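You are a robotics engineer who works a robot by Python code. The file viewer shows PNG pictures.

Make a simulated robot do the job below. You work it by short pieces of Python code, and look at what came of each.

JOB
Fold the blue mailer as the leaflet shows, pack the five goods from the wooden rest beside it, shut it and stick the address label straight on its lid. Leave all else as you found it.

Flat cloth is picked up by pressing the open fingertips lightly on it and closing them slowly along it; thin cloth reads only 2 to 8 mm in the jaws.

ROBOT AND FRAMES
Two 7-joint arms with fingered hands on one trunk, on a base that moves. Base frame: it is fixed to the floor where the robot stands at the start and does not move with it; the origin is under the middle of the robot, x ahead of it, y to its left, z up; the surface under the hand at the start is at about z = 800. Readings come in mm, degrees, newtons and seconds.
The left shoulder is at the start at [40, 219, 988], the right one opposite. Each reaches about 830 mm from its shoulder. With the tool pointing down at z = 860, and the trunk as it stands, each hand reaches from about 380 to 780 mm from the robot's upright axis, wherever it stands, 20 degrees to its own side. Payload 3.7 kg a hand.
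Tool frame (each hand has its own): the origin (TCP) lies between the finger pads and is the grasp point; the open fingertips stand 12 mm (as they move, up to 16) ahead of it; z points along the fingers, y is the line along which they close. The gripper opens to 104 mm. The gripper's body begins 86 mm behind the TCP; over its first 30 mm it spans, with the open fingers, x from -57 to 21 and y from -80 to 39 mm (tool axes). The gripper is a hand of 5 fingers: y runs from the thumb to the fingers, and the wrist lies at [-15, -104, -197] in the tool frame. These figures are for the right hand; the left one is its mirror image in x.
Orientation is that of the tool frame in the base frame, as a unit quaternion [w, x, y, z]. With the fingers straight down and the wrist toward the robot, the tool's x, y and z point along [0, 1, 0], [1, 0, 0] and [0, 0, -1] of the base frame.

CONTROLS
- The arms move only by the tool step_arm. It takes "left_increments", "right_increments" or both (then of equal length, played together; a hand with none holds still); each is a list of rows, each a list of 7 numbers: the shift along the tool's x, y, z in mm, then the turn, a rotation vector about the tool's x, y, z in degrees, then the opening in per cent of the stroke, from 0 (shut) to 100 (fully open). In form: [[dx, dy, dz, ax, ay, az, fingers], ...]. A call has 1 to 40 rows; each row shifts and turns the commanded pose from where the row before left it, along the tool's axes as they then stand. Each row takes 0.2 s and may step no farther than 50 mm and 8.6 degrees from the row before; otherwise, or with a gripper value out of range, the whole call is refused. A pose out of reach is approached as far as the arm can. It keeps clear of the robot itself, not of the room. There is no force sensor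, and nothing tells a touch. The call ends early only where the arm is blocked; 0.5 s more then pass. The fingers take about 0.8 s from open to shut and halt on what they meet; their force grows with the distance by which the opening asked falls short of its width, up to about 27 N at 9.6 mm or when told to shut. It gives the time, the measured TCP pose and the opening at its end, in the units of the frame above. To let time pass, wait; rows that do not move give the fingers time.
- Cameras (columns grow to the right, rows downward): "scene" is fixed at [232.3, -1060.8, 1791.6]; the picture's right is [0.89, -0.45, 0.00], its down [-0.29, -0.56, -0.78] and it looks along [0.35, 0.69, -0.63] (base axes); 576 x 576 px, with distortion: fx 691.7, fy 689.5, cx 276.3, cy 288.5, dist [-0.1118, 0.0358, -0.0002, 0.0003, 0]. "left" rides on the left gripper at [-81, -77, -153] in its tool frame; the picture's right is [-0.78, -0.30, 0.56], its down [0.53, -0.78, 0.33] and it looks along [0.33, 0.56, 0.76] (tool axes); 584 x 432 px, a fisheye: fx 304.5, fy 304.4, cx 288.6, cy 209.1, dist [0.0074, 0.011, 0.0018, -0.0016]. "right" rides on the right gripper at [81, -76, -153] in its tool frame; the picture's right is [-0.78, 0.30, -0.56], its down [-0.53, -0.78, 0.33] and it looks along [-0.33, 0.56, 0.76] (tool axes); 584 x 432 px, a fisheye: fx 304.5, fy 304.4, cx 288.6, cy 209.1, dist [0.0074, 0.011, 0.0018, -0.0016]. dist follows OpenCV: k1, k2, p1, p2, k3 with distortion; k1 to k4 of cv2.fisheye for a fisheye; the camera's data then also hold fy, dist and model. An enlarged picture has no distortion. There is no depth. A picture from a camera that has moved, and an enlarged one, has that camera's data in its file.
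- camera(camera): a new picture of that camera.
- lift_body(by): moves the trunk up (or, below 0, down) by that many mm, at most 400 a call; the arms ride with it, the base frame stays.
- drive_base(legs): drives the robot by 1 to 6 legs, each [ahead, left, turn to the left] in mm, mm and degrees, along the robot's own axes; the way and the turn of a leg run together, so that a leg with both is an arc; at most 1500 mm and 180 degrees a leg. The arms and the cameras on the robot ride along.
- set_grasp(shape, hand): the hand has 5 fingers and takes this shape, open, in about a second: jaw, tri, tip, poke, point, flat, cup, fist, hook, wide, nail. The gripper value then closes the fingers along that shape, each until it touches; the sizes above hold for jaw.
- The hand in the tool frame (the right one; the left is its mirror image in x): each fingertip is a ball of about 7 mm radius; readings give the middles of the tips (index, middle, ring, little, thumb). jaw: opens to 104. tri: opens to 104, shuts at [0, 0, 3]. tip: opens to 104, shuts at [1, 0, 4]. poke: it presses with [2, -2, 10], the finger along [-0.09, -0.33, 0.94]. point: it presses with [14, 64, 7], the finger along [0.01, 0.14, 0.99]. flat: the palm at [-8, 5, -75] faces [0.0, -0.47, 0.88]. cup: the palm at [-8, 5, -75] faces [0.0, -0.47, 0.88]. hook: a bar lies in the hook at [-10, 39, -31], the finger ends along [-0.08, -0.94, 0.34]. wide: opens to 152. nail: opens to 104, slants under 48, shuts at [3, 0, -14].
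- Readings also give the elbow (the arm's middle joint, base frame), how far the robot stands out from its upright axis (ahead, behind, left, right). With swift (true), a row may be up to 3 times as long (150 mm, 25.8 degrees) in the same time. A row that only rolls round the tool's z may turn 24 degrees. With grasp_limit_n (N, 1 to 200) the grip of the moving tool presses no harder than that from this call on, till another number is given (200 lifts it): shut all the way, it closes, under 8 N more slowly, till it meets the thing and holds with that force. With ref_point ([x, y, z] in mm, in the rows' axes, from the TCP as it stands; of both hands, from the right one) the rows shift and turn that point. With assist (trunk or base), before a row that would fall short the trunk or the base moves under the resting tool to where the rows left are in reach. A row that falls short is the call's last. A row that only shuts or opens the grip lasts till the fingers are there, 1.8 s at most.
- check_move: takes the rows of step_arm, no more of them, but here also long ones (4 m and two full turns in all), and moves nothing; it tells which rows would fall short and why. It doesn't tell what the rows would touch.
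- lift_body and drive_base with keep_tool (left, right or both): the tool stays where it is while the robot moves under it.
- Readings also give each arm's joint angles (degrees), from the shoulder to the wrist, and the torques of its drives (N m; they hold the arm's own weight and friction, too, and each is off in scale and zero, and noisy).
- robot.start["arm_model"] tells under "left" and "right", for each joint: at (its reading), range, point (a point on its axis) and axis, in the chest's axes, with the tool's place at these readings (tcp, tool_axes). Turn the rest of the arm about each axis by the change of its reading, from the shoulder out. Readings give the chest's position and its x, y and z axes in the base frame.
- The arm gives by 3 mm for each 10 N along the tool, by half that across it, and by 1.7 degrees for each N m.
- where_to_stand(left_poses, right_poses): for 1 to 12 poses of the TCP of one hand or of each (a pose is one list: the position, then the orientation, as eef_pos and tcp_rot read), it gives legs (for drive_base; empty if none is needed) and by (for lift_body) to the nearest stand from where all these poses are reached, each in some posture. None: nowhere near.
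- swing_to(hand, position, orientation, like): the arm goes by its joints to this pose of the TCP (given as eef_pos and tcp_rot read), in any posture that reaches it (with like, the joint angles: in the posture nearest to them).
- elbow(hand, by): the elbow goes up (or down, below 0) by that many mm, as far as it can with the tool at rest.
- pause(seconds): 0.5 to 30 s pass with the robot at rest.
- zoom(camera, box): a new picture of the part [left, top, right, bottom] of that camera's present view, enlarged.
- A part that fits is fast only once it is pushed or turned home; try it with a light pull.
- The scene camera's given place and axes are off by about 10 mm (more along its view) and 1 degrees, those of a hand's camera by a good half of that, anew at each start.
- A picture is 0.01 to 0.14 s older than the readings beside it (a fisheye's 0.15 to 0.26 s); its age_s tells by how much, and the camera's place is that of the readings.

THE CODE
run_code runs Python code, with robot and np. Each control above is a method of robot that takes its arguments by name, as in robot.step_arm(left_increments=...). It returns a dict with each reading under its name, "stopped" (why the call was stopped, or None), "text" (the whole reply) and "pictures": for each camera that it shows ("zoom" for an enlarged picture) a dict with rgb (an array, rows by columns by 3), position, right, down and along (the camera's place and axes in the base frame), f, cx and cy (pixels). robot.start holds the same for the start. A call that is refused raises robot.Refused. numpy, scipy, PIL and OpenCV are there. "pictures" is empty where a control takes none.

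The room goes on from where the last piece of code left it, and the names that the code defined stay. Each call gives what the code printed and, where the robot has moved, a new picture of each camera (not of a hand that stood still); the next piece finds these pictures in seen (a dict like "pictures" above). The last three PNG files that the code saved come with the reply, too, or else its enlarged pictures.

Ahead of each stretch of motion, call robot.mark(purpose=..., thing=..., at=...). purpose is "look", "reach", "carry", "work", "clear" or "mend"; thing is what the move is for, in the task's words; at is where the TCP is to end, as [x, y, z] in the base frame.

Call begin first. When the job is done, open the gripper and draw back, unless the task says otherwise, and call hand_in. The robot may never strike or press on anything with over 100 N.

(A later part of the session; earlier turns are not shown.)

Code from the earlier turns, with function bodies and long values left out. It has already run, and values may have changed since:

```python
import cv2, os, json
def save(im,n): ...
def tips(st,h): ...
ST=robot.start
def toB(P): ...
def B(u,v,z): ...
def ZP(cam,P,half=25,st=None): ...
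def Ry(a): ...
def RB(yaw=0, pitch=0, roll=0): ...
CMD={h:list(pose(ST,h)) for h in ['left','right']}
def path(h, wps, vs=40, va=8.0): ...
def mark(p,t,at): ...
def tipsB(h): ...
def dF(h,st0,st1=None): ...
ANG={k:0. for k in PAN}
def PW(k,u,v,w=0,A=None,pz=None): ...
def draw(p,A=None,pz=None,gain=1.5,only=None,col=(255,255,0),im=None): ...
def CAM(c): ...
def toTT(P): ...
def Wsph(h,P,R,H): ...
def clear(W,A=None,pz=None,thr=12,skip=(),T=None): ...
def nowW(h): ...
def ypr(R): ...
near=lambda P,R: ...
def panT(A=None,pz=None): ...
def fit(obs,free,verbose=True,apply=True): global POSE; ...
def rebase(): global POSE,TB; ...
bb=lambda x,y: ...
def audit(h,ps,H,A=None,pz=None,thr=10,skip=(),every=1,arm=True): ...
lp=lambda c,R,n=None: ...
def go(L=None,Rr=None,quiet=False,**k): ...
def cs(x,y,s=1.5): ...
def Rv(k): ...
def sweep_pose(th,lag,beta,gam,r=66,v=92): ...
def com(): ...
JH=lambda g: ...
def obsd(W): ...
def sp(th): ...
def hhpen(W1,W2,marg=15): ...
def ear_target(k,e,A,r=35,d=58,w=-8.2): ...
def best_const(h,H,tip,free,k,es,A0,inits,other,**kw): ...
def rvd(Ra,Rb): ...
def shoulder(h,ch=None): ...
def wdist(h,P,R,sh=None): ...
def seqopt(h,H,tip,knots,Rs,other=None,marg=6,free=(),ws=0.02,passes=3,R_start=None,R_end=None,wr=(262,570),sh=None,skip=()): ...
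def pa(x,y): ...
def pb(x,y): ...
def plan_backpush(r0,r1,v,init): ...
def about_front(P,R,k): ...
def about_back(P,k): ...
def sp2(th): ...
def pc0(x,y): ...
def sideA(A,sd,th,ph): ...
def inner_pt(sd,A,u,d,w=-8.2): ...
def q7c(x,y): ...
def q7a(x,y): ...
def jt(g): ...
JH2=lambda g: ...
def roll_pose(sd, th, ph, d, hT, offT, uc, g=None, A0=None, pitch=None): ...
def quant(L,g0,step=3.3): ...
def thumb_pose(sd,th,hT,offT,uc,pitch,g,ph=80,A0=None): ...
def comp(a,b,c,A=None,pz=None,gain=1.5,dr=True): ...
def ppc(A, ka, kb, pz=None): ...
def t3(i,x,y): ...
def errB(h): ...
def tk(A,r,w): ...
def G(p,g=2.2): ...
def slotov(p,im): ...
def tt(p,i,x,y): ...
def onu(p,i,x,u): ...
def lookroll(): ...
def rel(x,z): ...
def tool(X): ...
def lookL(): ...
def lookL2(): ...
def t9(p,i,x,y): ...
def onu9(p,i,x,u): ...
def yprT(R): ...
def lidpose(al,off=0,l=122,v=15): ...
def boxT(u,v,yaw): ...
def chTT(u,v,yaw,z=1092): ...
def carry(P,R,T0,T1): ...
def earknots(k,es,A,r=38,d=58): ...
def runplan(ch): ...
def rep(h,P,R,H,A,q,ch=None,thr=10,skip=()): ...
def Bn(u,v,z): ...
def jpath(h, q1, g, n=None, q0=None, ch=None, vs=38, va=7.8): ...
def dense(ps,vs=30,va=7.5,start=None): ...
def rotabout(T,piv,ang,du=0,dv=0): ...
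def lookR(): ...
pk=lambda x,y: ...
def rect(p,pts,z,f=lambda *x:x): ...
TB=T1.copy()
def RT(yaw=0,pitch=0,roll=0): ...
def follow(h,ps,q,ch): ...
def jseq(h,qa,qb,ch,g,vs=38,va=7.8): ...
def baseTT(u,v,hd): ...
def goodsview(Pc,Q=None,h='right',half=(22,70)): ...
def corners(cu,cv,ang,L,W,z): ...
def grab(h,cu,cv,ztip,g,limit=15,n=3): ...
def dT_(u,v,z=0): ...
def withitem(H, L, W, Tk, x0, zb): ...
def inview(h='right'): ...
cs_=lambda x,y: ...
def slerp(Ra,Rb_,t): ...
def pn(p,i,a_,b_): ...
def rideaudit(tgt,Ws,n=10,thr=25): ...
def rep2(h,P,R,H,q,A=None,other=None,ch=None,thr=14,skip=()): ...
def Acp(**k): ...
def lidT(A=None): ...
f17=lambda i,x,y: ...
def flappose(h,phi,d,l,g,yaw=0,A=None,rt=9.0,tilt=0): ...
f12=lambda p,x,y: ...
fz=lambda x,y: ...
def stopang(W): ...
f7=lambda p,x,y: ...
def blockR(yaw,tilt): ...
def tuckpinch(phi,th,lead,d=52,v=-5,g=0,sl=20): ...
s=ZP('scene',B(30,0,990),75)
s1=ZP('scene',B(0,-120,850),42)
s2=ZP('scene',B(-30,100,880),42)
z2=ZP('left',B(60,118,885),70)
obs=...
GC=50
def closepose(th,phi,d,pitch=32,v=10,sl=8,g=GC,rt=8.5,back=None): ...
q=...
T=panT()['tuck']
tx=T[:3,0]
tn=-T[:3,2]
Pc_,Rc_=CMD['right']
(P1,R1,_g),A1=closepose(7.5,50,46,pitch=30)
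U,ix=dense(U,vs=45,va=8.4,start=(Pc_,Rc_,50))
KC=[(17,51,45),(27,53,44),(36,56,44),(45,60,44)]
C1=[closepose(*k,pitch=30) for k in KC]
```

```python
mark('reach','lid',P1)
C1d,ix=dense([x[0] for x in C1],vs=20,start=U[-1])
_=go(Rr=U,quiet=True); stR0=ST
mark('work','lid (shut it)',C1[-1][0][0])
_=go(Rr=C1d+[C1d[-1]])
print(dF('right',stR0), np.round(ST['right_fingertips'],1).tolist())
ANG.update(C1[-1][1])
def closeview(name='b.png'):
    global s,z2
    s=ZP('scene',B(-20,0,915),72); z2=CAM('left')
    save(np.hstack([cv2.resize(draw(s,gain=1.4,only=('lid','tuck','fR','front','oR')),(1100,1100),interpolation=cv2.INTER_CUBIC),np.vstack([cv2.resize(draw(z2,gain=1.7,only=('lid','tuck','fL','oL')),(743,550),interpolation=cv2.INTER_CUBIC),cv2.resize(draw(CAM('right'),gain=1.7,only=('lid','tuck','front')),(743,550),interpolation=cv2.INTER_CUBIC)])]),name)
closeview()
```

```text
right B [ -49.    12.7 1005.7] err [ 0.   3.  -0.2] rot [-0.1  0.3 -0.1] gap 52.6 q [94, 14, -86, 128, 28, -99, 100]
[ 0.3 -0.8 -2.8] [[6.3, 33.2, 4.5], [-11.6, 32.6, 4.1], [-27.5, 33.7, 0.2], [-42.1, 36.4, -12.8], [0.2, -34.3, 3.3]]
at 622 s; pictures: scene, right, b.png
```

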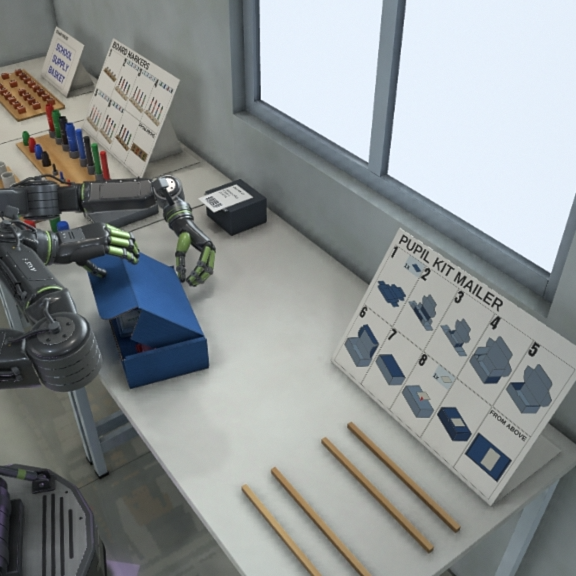

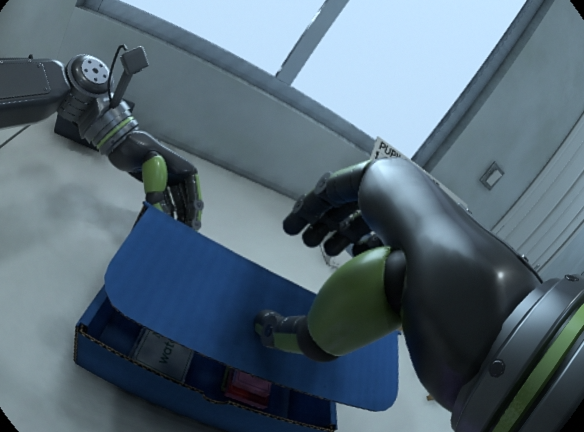

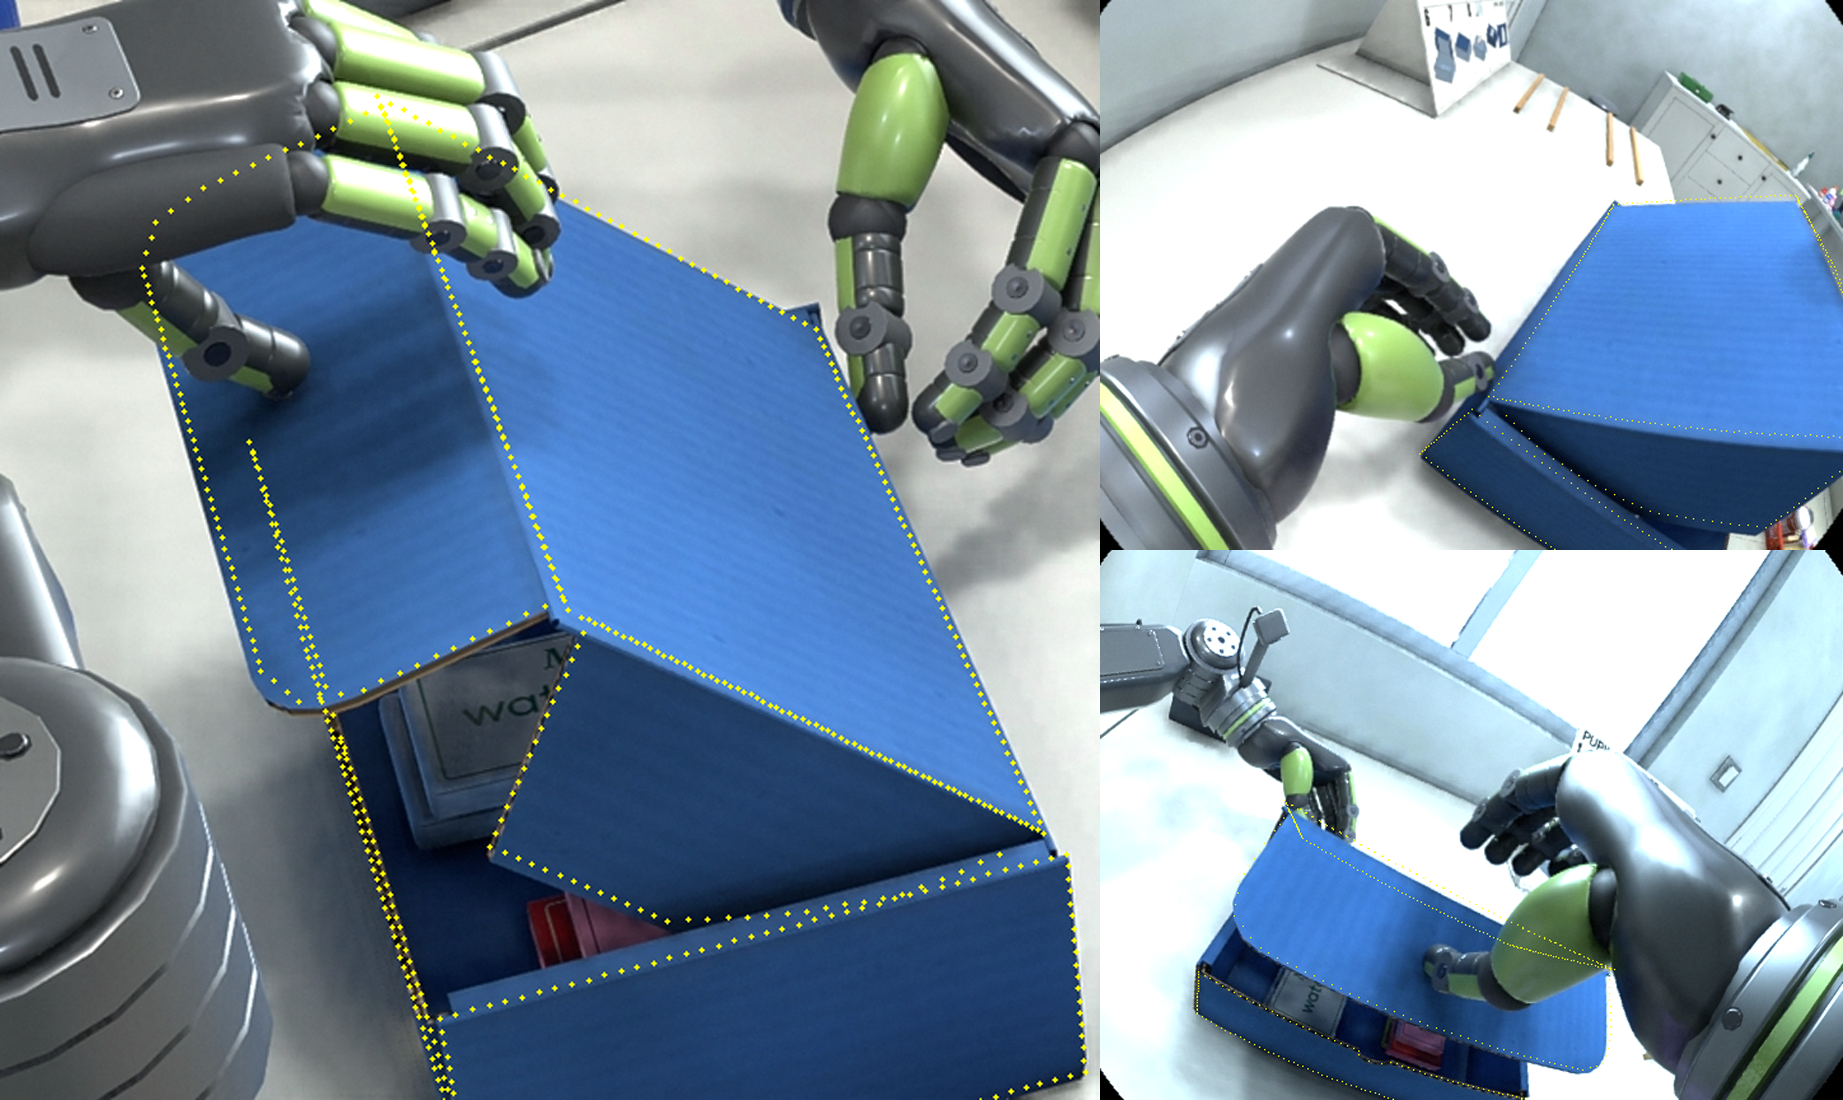

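```python
KC=[(50,68,45),(53,78,45),(55,88,45),(56.5,97,45),(58,106,44)]
C2=[closepose(*k,pitch=29) for k in KC]
for (P,R,g),A in C2: print(toB(P).round(), toB(PW('tuck',386.5,0,0,A)).round(), clear(Wsph('right',P,R,JH2(g)),A,thr=12))
mark('work','lid (shut it)',C2[-1][0][0])
_=go(Rr=[x[0] for x in C2]+[C2[-1][0]])
print(dF('right',stR0), np.round(ST['right_fingertips'],1).tolist())
ANG.update(C2[-1][1]); closeview()
```

```text
[-57.  10. 985.] [-106.    0.  946.] [('tuck', 'thumbT', -3.9)]
[-58.  10. 969.] [-102.    0.  926.] [('lid', 'middleT', 8.1), ('tuck', 'thumbT', -3.9)]
[-55.  10. 957.] [-94.  -0. 911.] [('lid', 'middleT', 4.5), ('tuck', 'thumbT', -3.7)]
[-51.  10. 948.] [-85.  -0. 901.] [('lid', 'middleT', 2.5), ('tuck', 'thumbT', -3.3)]
[-46.  10. 941.] [-75.  -0. 892.] [('lid', 'middleT', 2.6), ('tuck', 'thumbT', -2.9)]
right B [-48.1  13.6 939.8] err [-1.8  3.9 -1.3] rot [0.2 0.5 0.2] gap 53.4 q [88, 14, -95, 127, 19, -96, 104]
[-0.1 -1.9 -0.3] [[6.3, 33.2, 4.5], [-11.6, 32.6, 4.1], [-27.5, 33.7, 0.2], [-42.1, 36.4, -12.8], [-1.3, -36.2, 2.8]]
at 624 s; pictures: scene, right, b.png
```

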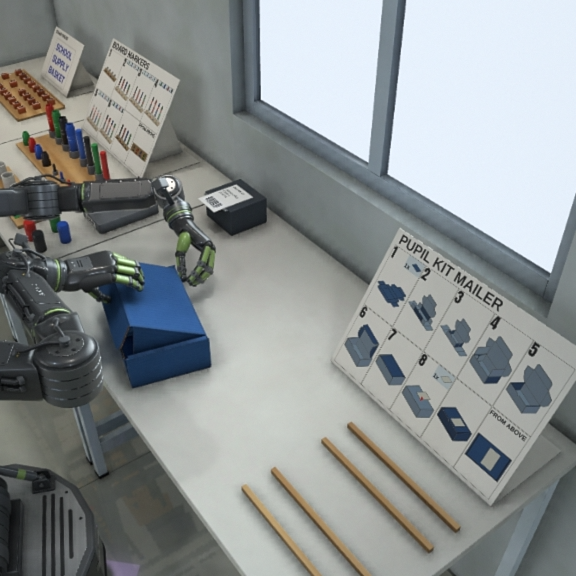

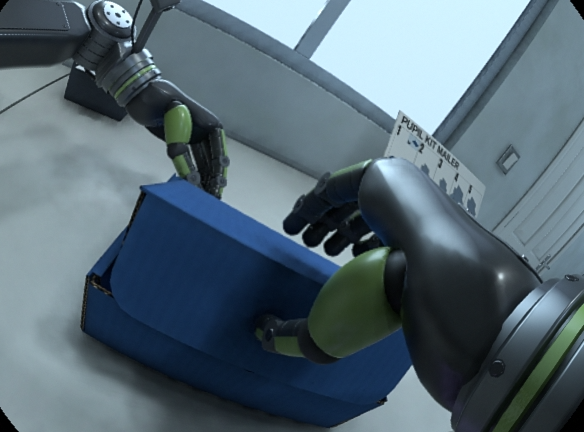

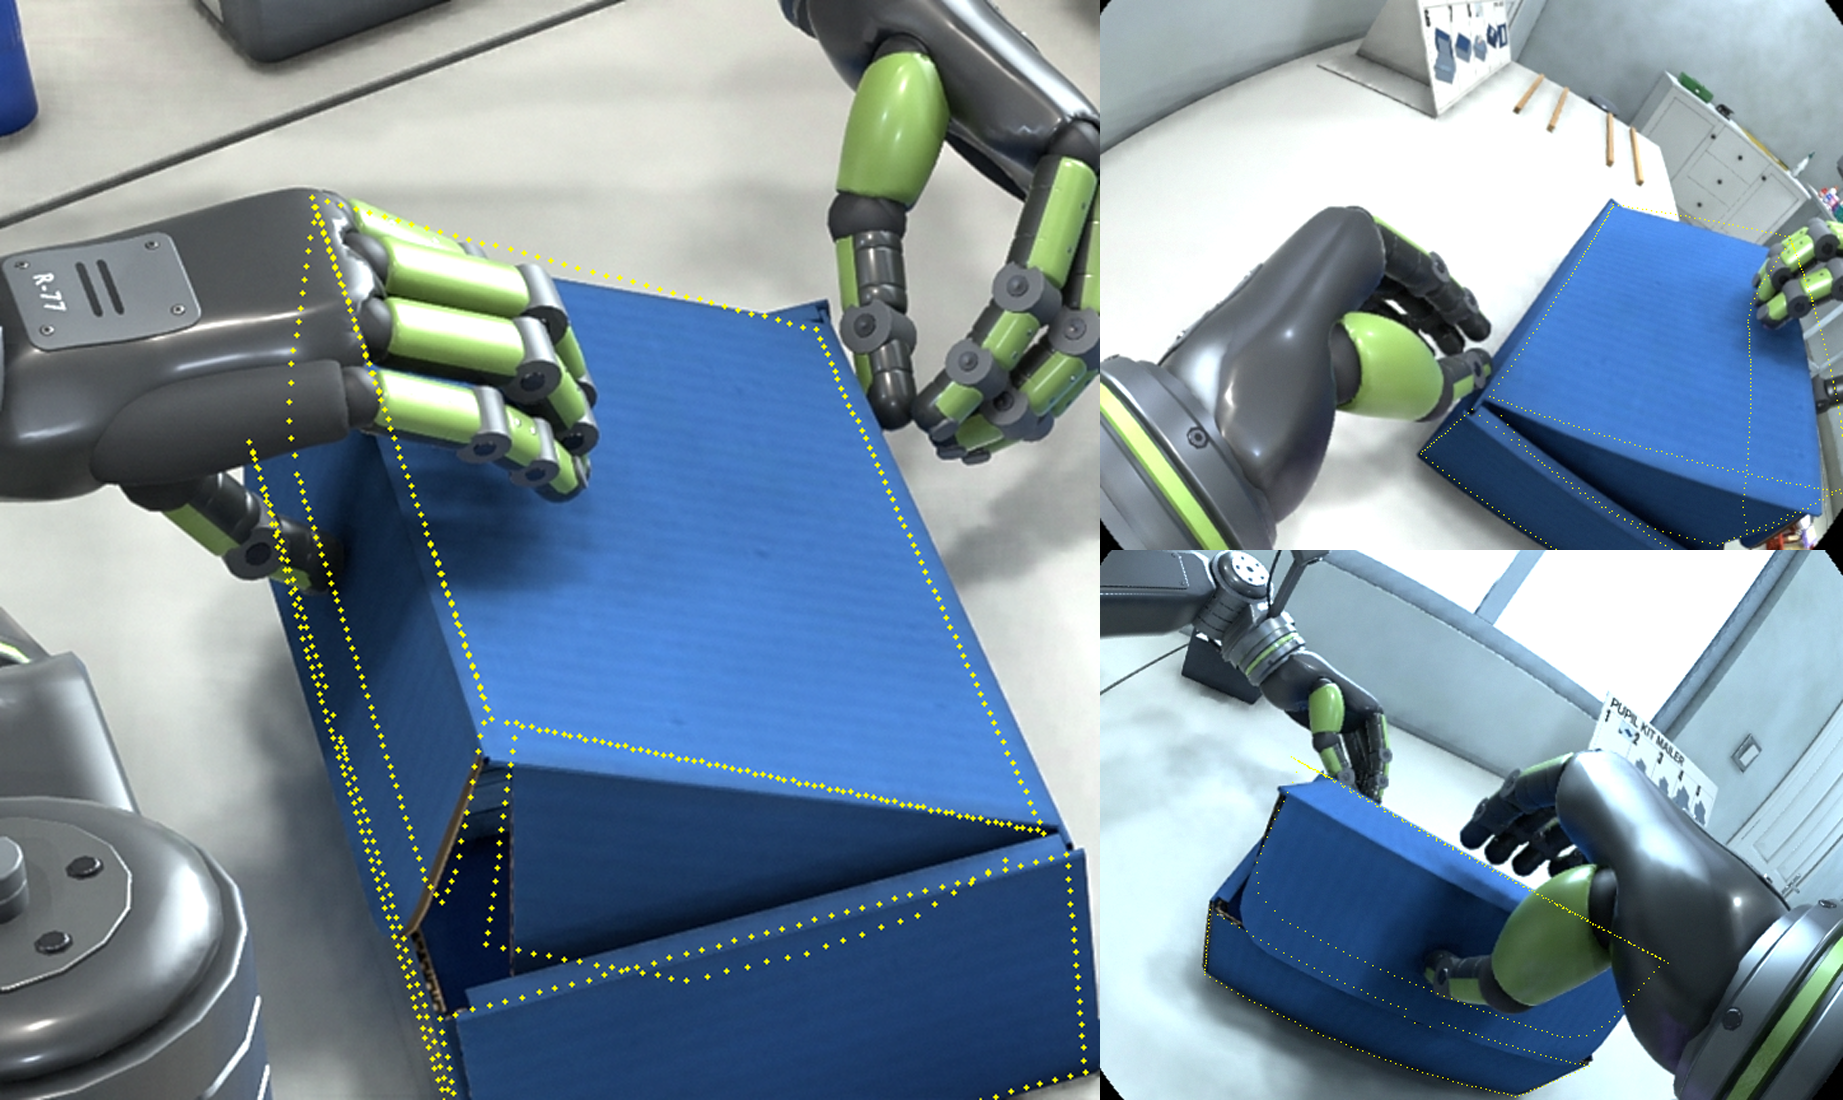

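```python
s1=ZP('scene',B(-70,-105,900),30); z1=ZP('right',B(-85,95,895),60)
save(np.hstack([cv2.resize(G(s1,1.8),(900,900),interpolation=cv2.INTER_CUBIC),cv2.resize(G(z1,2.4),(900,900),interpolation=cv2.INTER_CUBIC)]),'c.png')
```

```text
at 624 s; pictures: c.png
```

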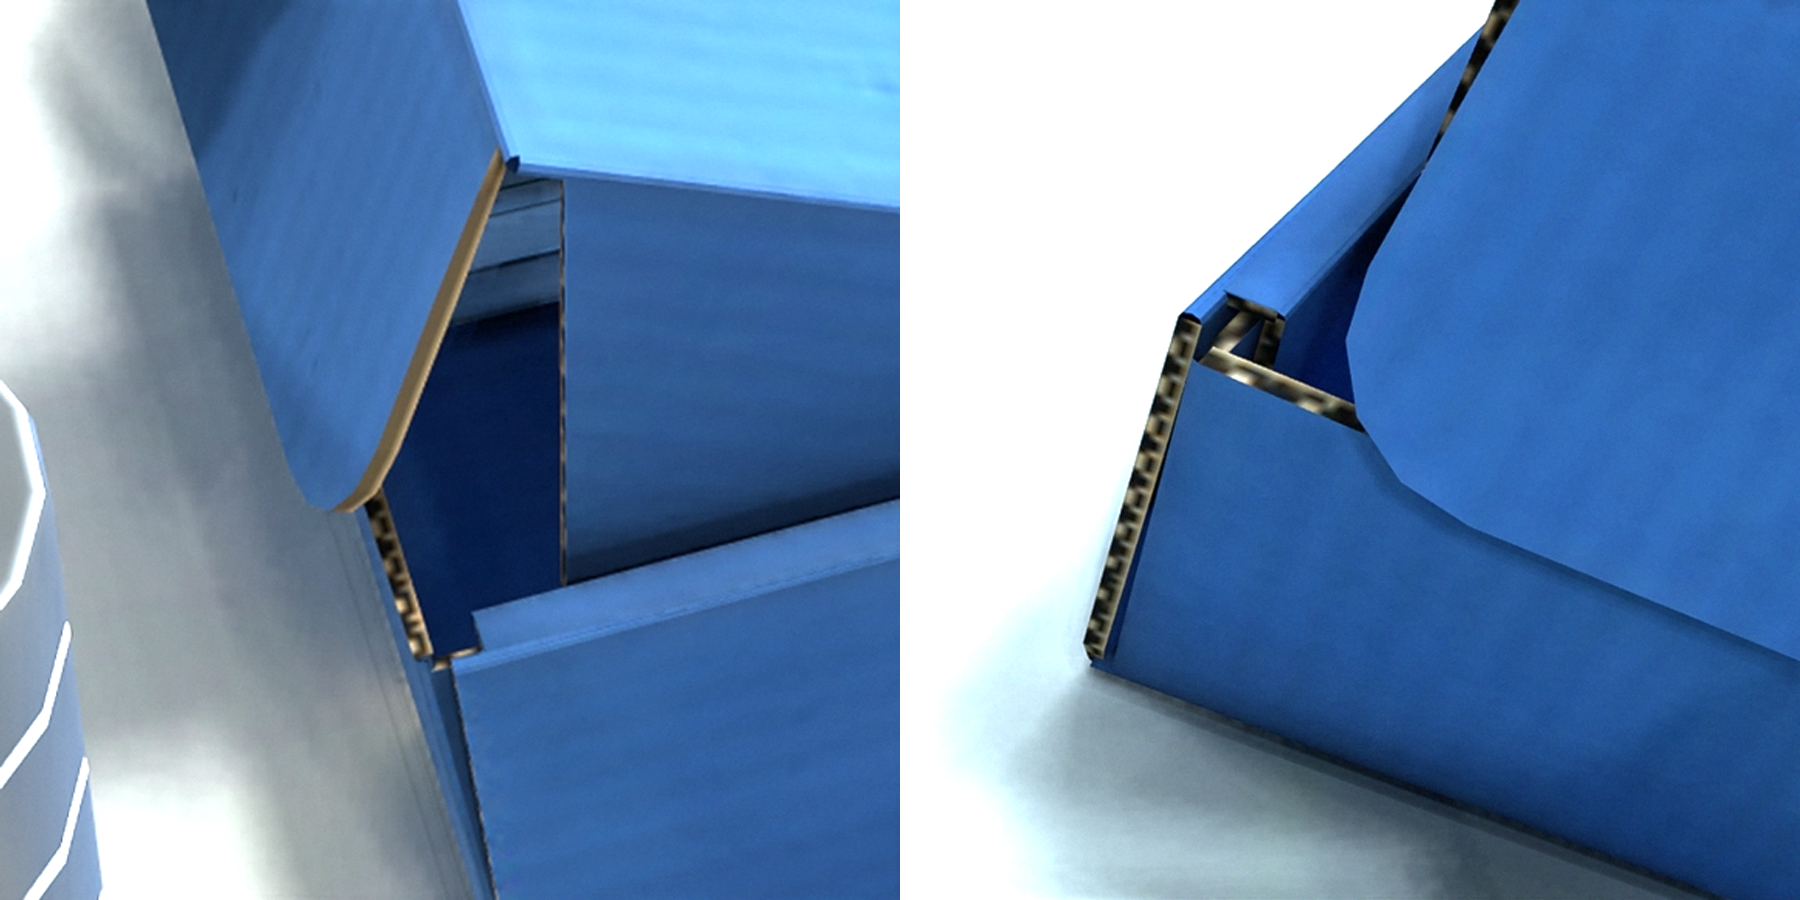

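```python
f11=lambda p,x,y:[(x+.5)*p['rgb'].shape[0]/1100-.5,(y+.5)*p['rgb'].shape[0]/1100-.5]
obs=[(s,f11(s,1085,850),'oR',(80.5,-202.5)),(s,f11(s,828,300),'oL',(80.5,202.5)),(s,f11(s,1056,828),'back',(158,-113)),
(s1,t9(s1,0,454,664),'oR',(-80.5,-202.5)),(s1,t9(s1,0,424,657),'front',(-158,-121)),(s1,t9(s1,0,513,164),'lid',(313.7,-113)),(s1,t9(s1,0,563,181),'fR',(307,-112.5)),
(z1,t9(z1,1,1190,319),'oL',(-80.5,202.5)),(z1,t9(z1,1,1096,656),'oL',(-80.5,123.3)),(z1,t9(z1,1,1204,354),'front',(-158,121))]
A_,pz_=fit(obs,['u','v','yaw','lid','back','front'])
# tuck from its tip edge
def edgefit(key,lines,lo,hi):
    best=[]
    for x in np.arange(lo,hi,.5):
        A=Acp(**{key:x}); e=0
        for p,i,a_,b_,k,pts in lines:
            n=pn(p,i,a_,b_)
            e+=sum((n@(PW(k,*q_,A=A)-p['position']))**2 for q_ in pts)
        best.append((e,x))
    return min(best)
e,x=edgefit('tuck',[(s1,0,(148,0),(290,472),'tuck',[(386.5,-80,-1),(386.5,0,-1)])],60,120); print(e,x)
e2,x2=edgefit('tuck',[(z1,1,(1470,526),(1800,661),'tuck',[(386.5,80,-1),(386.5,40,-1)])],60,120); print(e2,x2)
ANG['tuck']=x
for v_ in (-85,0,85): print(v_, toB(PW('tuck',386.5,v_)), toB(PW('front',-158,v_)))
T=panT()['tuck']; print('thumb',(tips(ST,'right')[4]-T[:3,3])@T[:3,:3]-[313.7,0,0]); print(clear(nowW('right'),thr=25))
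print(toB(tips(ST,'left')[4]), ST['left_finger_gap'])
```

```text
{'u': 3.8, 'v': -0.4, 'yaw': 0.4, 'lid': 61.3, 'back': 91.9, 'front': 86.5} res [0.5 1.  0.6 0.5 0.9 0.7 1.1 1.3 0.6 1. ]
0.18899514833404224 92.5
0.08209130613291679 91.5
-85 [-87.7 -86.  883.5] [-79.9 -86.  879.8]
0 [-88.3  -1.  883.5] [-80.5  -1.  879.8]
85 [-88.8  84.  883.5] [-81.   84.  879.8]
thumb [35.5 13.6 -6. ]
[('lid', 'middleT', 11.2), ('tuck', 'thumbT', -2.3)]
[ 92.9  89.6 864.6] 3.3
at 624 s; pictures: none, as the robot has not moved
```

```python
rebase(); ANG['tuck']=92
KC=[(61,94,36),(59.5,99,36),(59,104,36),(59.5,108,36)]
C3=[closepose(*k,pitch=29,rt=4.0) for k in KC]
print(toB(CMD['right'][0]))
for (P,R,g),A in C3: print(toB(P).round(1), toB(PW('tuck',386.5,0,0,A)).round(), clear(Wsph('right',P,R,JH2(g)),A,thr=12))
_=go(Rr=[x[0] for x in C3]+[C3[-1][0]])
print(dF('right',stR0), np.round(ST['right_fingertips'],1).tolist())
ANG.update(C3[-1][1]); closeview()
s1=ZP('scene',B(-70,-105,900),30); z1=ZP('right',B(-85,95,895),60)
save(np.hstack([cv2.resize(G(s1,1.8),(900,900),interpolation=cv2.INTER_CUBIC),cv2.resize(G(z1,2.4),(900,900),interpolation=cv2.INTER_CUBIC)]),'c.png')
```

```text
[-50.   10.4 941.1]
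[-49.6   9.7 943.1] [-90.  -0. 889.] [('lid', 'middleT', 8.9), ('tuck', 'thumbT', -7.8)]
[-45.7   9.7 945.5] [-84.   0. 891.] [('lid', 'middleT', 10.0), ('tuck', 'thumbT', -7.6)]
[-42.4   9.7 945.4] [-78.   0. 890.] [('lid', 'middleT', 10.6), ('tuck', 'thumbT', -7.4)]
[-40.5   9.7 943.2] [-73.  -0. 888.] [('lid', 'middleT', 10.7), ('tuck', 'thumb2', -7.2)]
right B [-41.8  12.1 943.3] err [-1.3  2.5  0.1] rot [-0.1  0.3 -0.1] gap 52.8 q [88, 14, -94, 126, 20, -95, 103]
[ 3.1  0.1 -2.1] [[6.3, 33.2, 4.5], [-11.6, 32.6, 4.1], [-27.5, 33.7, 0.2], [-42.1, 36.4, -12.8], [0.4, -33.6, 4.2]]
at 625 s; pictures: scene, right, b.png, c.png
```

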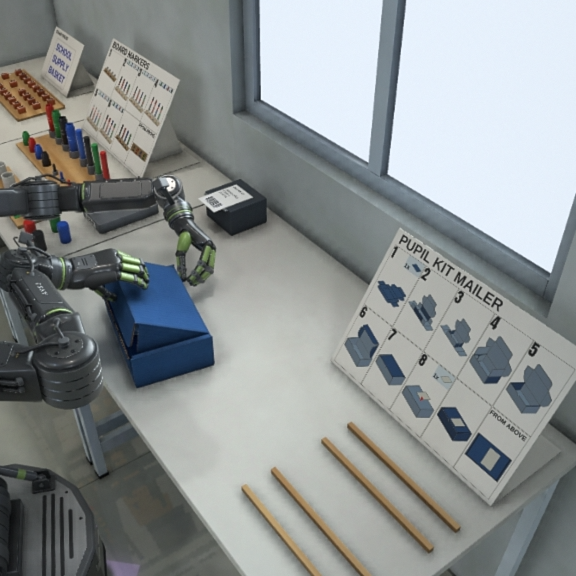

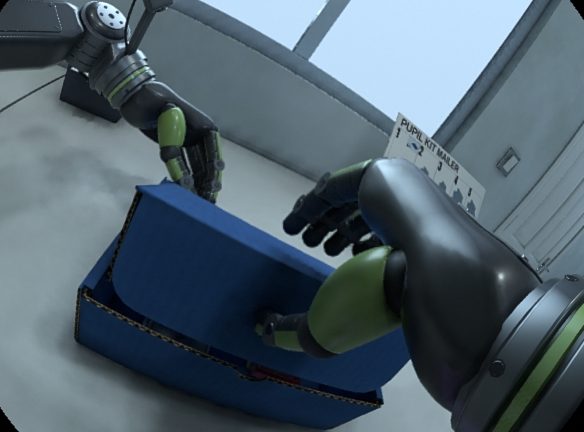

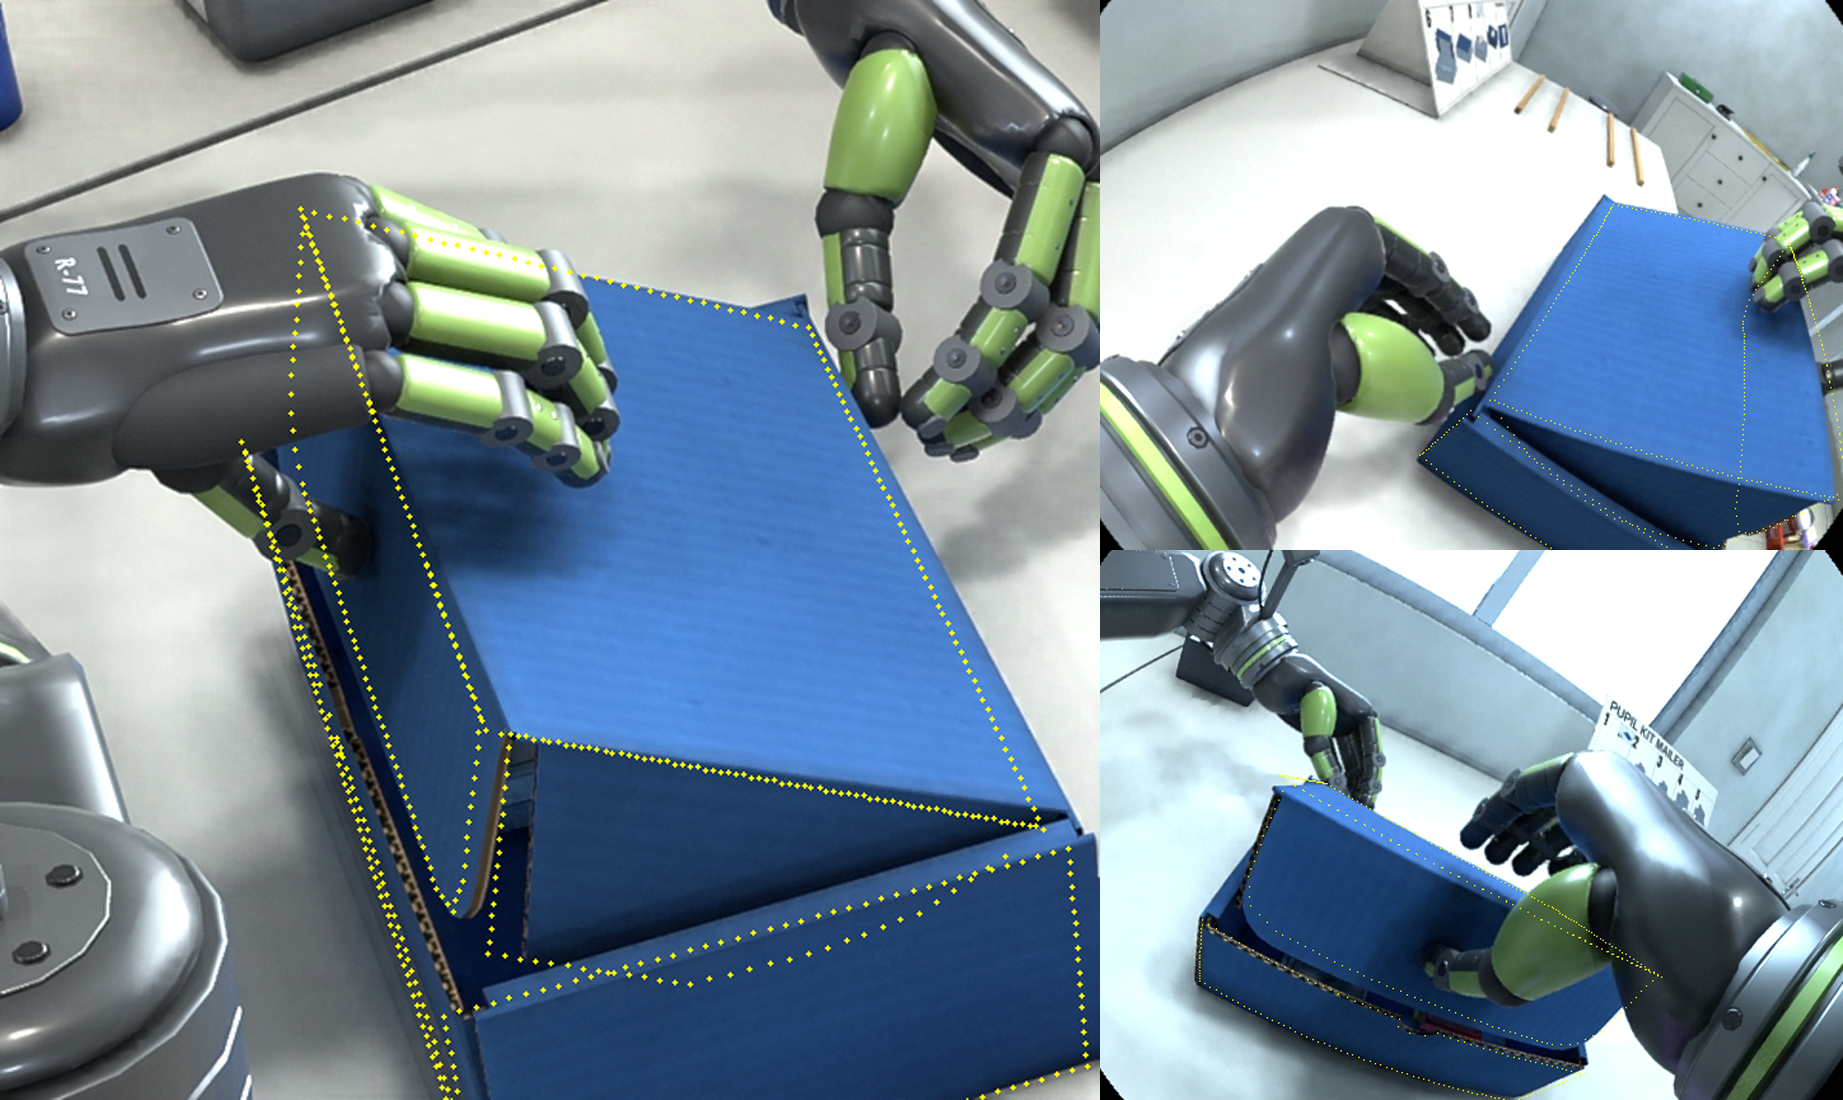

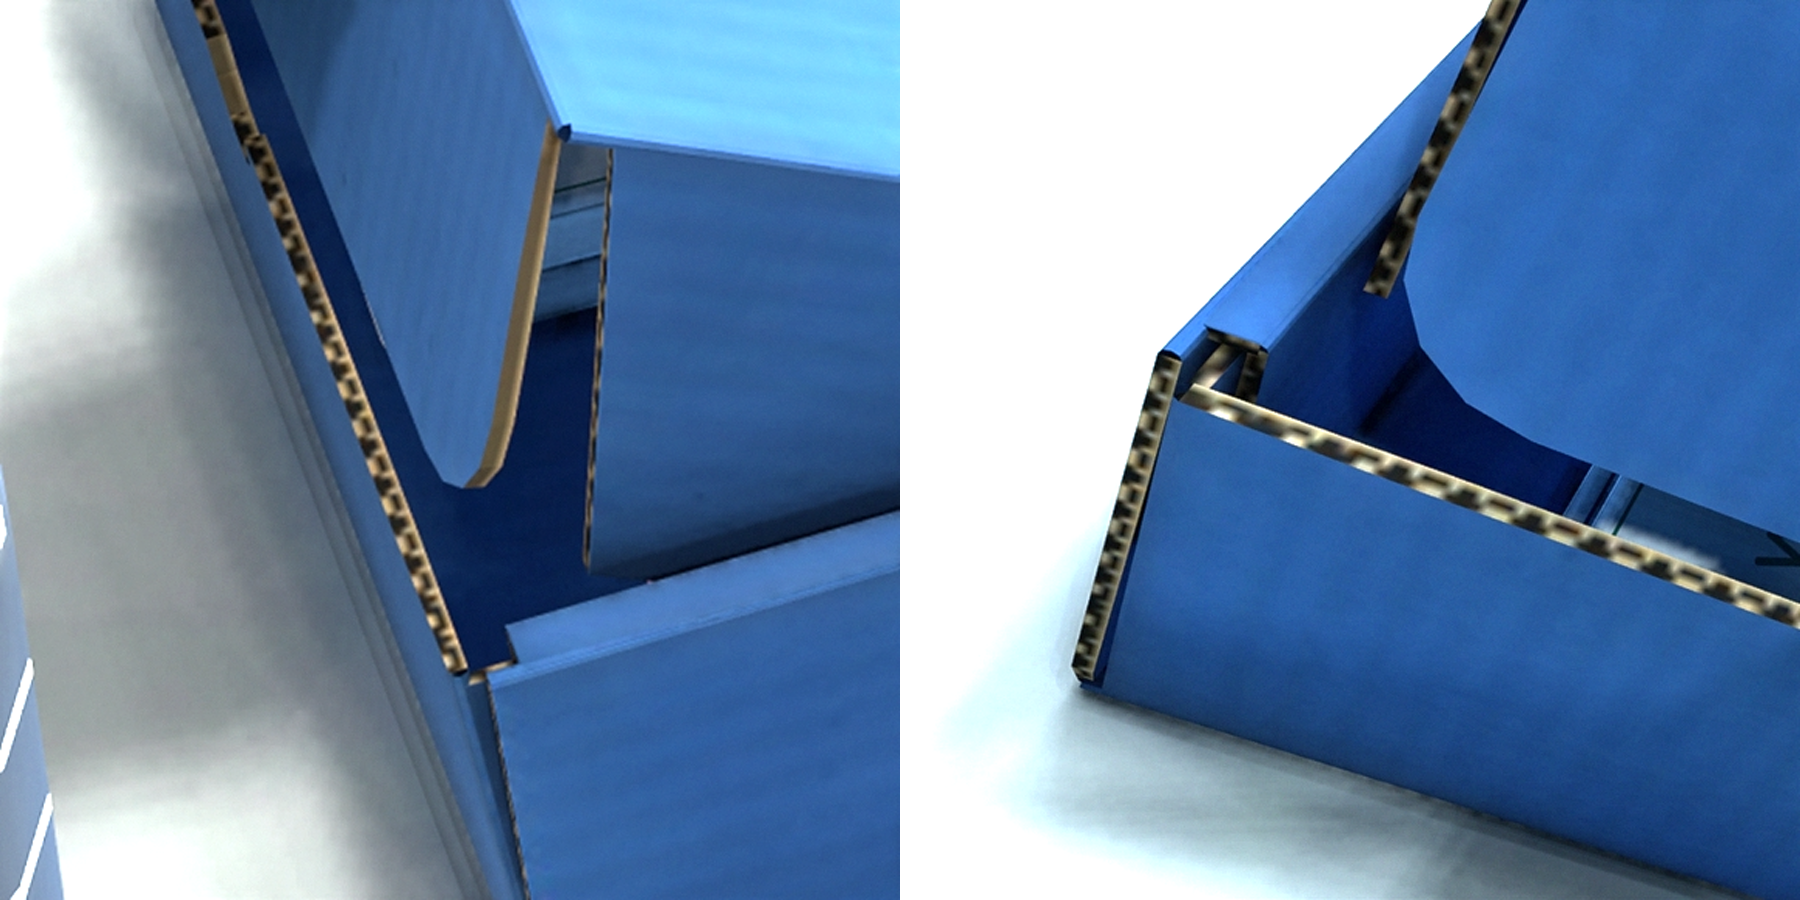

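```python
obs=[(s,f11(s,1096,833),'oR',(80.5,-202.5)),(s,f11(s,806,295),'oL',(80.5,202.5)),(s,f11(s,1066,812),'back',(158,-113)),
(s1,t9(s1,0,490,680),'oR',(-80.5,-202.5)),(s1,t9(s1,0,458,672),'front',(-158,-121)),(s1,t9(s1,0,564,132),'lid',(313.7,-113)),(s1,t9(s1,0,609,150),'fR',(307,-112.5)),(s1,t9(s1,0,587,571),'fR',(282.5,-182)),
(z1,t9(z1,1,1168,356),'oL',(-80.5,202.5)),(z1,t9(z1,1,1084,678),'oL',(-80.5,123.3)),(z1,t9(z1,1,1186,392),'front',(-158,121)),(z1,t9(z1,1,1377,294),'fL',(282.5,182))]
A_,pz_=fit(obs,['u','v','yaw','lid','back','front','fR','fL']); rebase()
e,x=edgefit('tuck',[(s1,0,(238,0),(440,476),'tuck',[(386.5,-80,-1),(386.5,0,-1)])],80,125); print(e,x)
e2,x2=edgefit('tuck',[(z1,1,(1537,444),(1800,541),'tuck',[(386.5,80,-1),(386.5,40,-1)])],80,125); print(e2,x2)
ANG['tuck']=(x+x2)/2
for v_ in (0,): print(v_, toB(PW('tuck',386.5,v_)), toB(PW('front',-158,v_)))
T=panT()['tuck']; thm=(tips(ST,'right')[4]-T[:3,3])@T[:3,:3]-[313.7,0,0]; print('thumb',thm); print(clear(nowW('right'),thr=25))
print(toB(CMD['right'][0]), ypr(CMD['right'][1]), ANG['lid']+ANG['back']-90)
```

```text
{'u': 3.0, 'v': 0.7, 'yaw': 2.2, 'lid': 59.5, 'back': 91.6, 'front': 86.3, 'fR': 93.1, 'fL': 91.0} res [1.  1.4 0.4 0.8 0.6 0.9 0.9 0.6 2.  0.5 0.7 0.1]
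0.7240784796134803 104.0
0.03504295686822598 102.5
0 [-78.7   0.  885. ] [-84.6   0.  879.7]
thumb [33.8 15.2 -3.8]
[('lid', 'middleT', 13.0), ('tuck', 'thumbT', -4.5)]
[-43.1  10.6 943.2] [2, 29, 7] 61.10363551110049
at 625 s; pictures: none, as the robot has not moved
```

```python
KC=[(64,103.5,34),(67.5,103,34),(71,101.5,34)]
C4=[closepose(*k,pitch=27.5,rt=2.5,v=14) for k in KC]
for (P,R,g),A in C4: print(toB(P).round(1), toB(PW('tuck',386.5,0,0,A)).round(), clear(Wsph('right',P,R,JH2(g)),A,thr=12))
mark('work','lid (shut it)',C4[-1][0][0])
_=go(Rr=[x[0] for x in C4]+[C4[-1][0]])
print(dF('right',stR0), np.round(ST['right_fingertips'],1).tolist())
ANG.update(C4[-1][1]); closeview()
```

```text
[-43.4  13.7 933.4] [-78.   0. 877.] [('lid', 'middleT', 8.1), ('tuck', 'thumb2', -8.3)]
[-45.6  13.7 924.2] [-79.   0. 868.] [('lid', 'middleT', 5.1), ('tuck', 'thumb2', -8.2)]
[-47.8  13.7 915.1] [-79.  -0. 858.] [('front', 'thumbT', 8.8), ('lid', 'middleT', 2.0), ('tuck', 'thumbT', -8.2)]
right B [-49.5  15.1 913.9] err [-1.7  1.5 -1.2] rot [-0.1  0.4  0.1] gap 52.0 q [86, 15, -98, 126, 17, -91, 104]
[ 0.  -0.3  0.4] [[6.3, 33.2, 4.5], [-11.6, 32.6, 4.1], [-27.5, 33.7, 0.2], [-42.1, 36.4, -12.8], [-0.7, -34.6, 2.5]]
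at 626 s; pictures: scene, right, b.png
```

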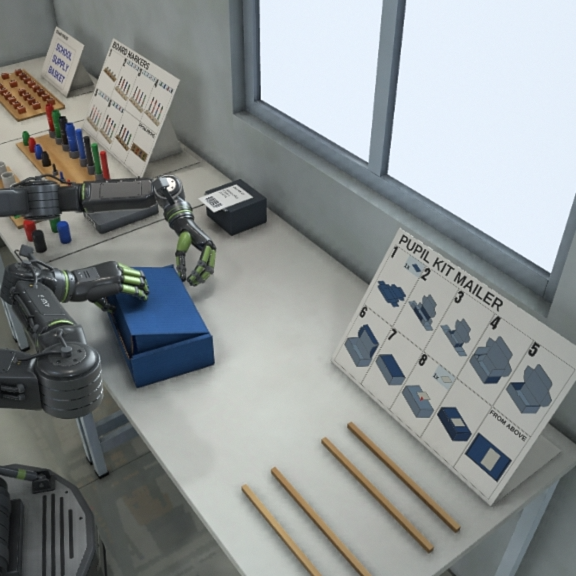

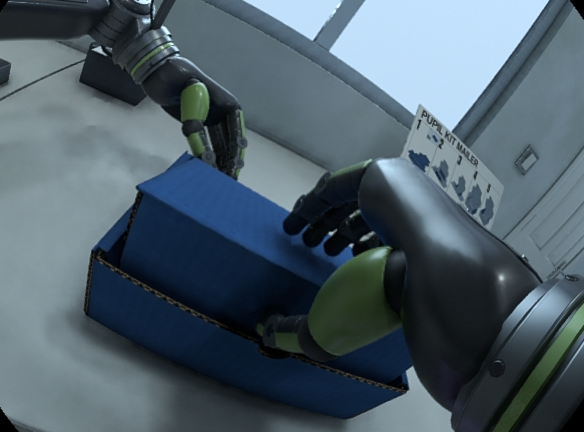

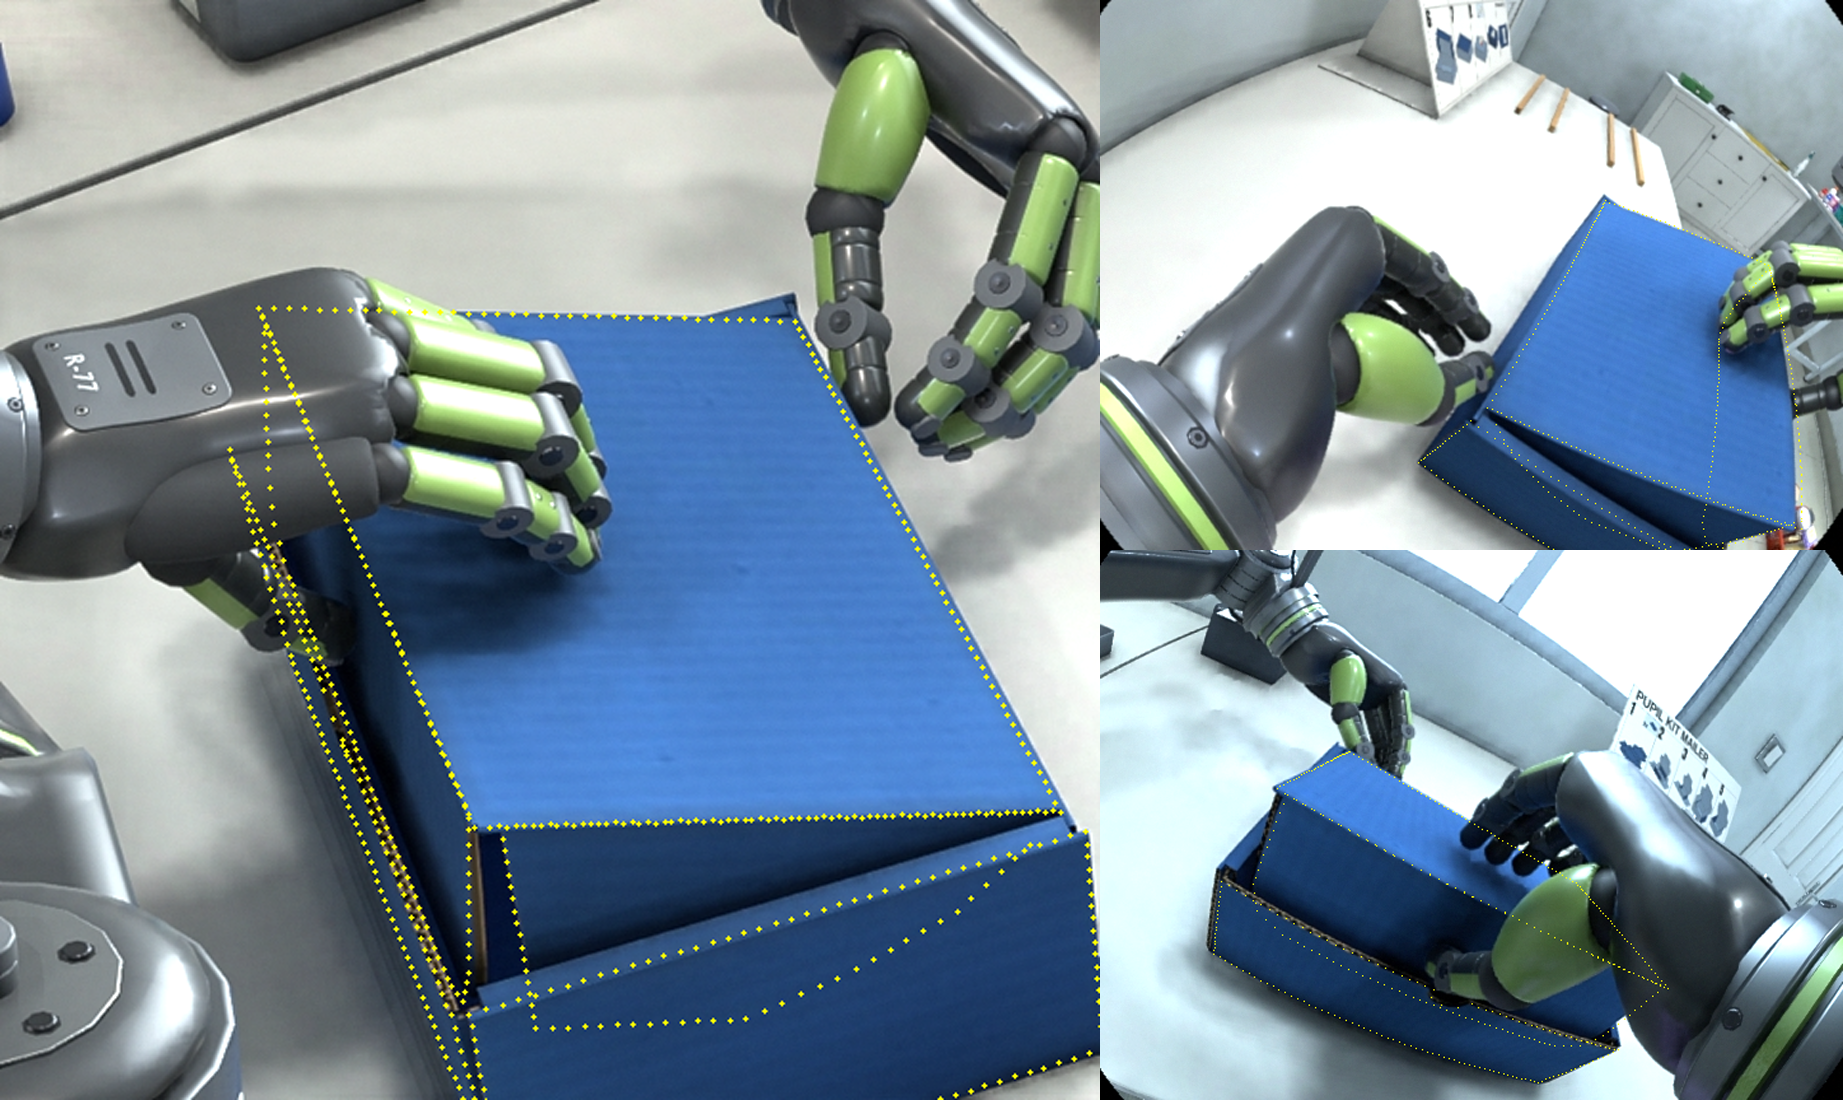

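```python
T=panT()['lid']; print(((tips(ST,'right')-T[:3,3])@T[:3,:3]-[158,0,0]).round(1).tolist())
def presspose(th,l,g,pitch=25,v=2,sl=6,rt=8):
    A=Acp(lid=th+90-ANG['back'],tuck=90+0.55*max(0,90-th)); X=PW('lid',158+l,v,-rt,A); R=RB(0,pitch,0)@Ry(sl)
    return (X-R@np.array([-11,0.52*g+7,3.8]),R,g),A
KP=[(72.5,107,56,26),(75,110,62,25),(79,112,62,24),(84,114,62,23),(89,115,62,22)]
C5=[presspose(*k) for k in KP]
for (P,R,g),A in C5: print(toB(P).round(1), toB(PW('tuck',386.5,0,0,A)).round(), clear(Wsph('right',P,R,JH2(g)),A,thr=14))
stR0=ST
mark('work','lid (shut it)',C5[-1][0][0])
_=go(Rr=[x[0] for x in C5]+[C5[-1][0]])
print(dF('right',stR0), np.round(ST['right_fingertips'],1).tolist(), tipsB('right').round(1).tolist())
ANG.update(C5[-1][1]); closeview()
```

```text
[[105.4, 22.0, -12.3], [104.3, 4.3, -10.4], [104.7, -12.0, -12.4], [110.6, -28.3, -21.9], [153.1, 14.7, 35.8]]
[-57.   12.5 908.3] [-81.   0. 855.] [('front', 'thumbT', -1.2), ('lid', 'middleT', -3.0), ('tuck', 'thumb2', 1.3)]
[-64.5  12.5 904. ] [-82.   0. 848.] [('front', 'thumb2', 5.2), ('lid', 'middleT', -3.0), ('tuck', 'thumb2', 10.9)]
[-69.   12.5 897.6] [-82.   0. 837.] [('front', 'thumb2', 8.4), ('lid', 'middleT', -3.2)]
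[-73.3  12.5 888.9] [-81.   0. 823.] [('front', 'thumb2', 13.4), ('lid', 'middleT', -3.4)]
[-75.8  12.5 879.7] [-79.  -0. 810.] [('lid', 'middleT', -3.6)]
right B [-75.8  13.4 878. ] err [ 0.   0.8 -1.7] rot [-0.2  0.2  0.1] gap 63.9 q [83, 14, -100, 127, 19, -94, 104]
[-6.  -2.1  0.5] [[6.3, 39.3, 3.8], [-11.8, 37.8, 3.9], [-27.6, 40.0, 0.0], [-41.8, 41.4, -11.2], [0.8, -40.0, 1.8]] [[-38.1, 20.1, 889.6], [-38.7, 2.1, 887.3], [-37.5, -14.0, 890.3], [-39.8, -29.2, 899.8], [-112.3, 14.2, 861.6]]
at 628 s; pictures: scene, right, b.png
```

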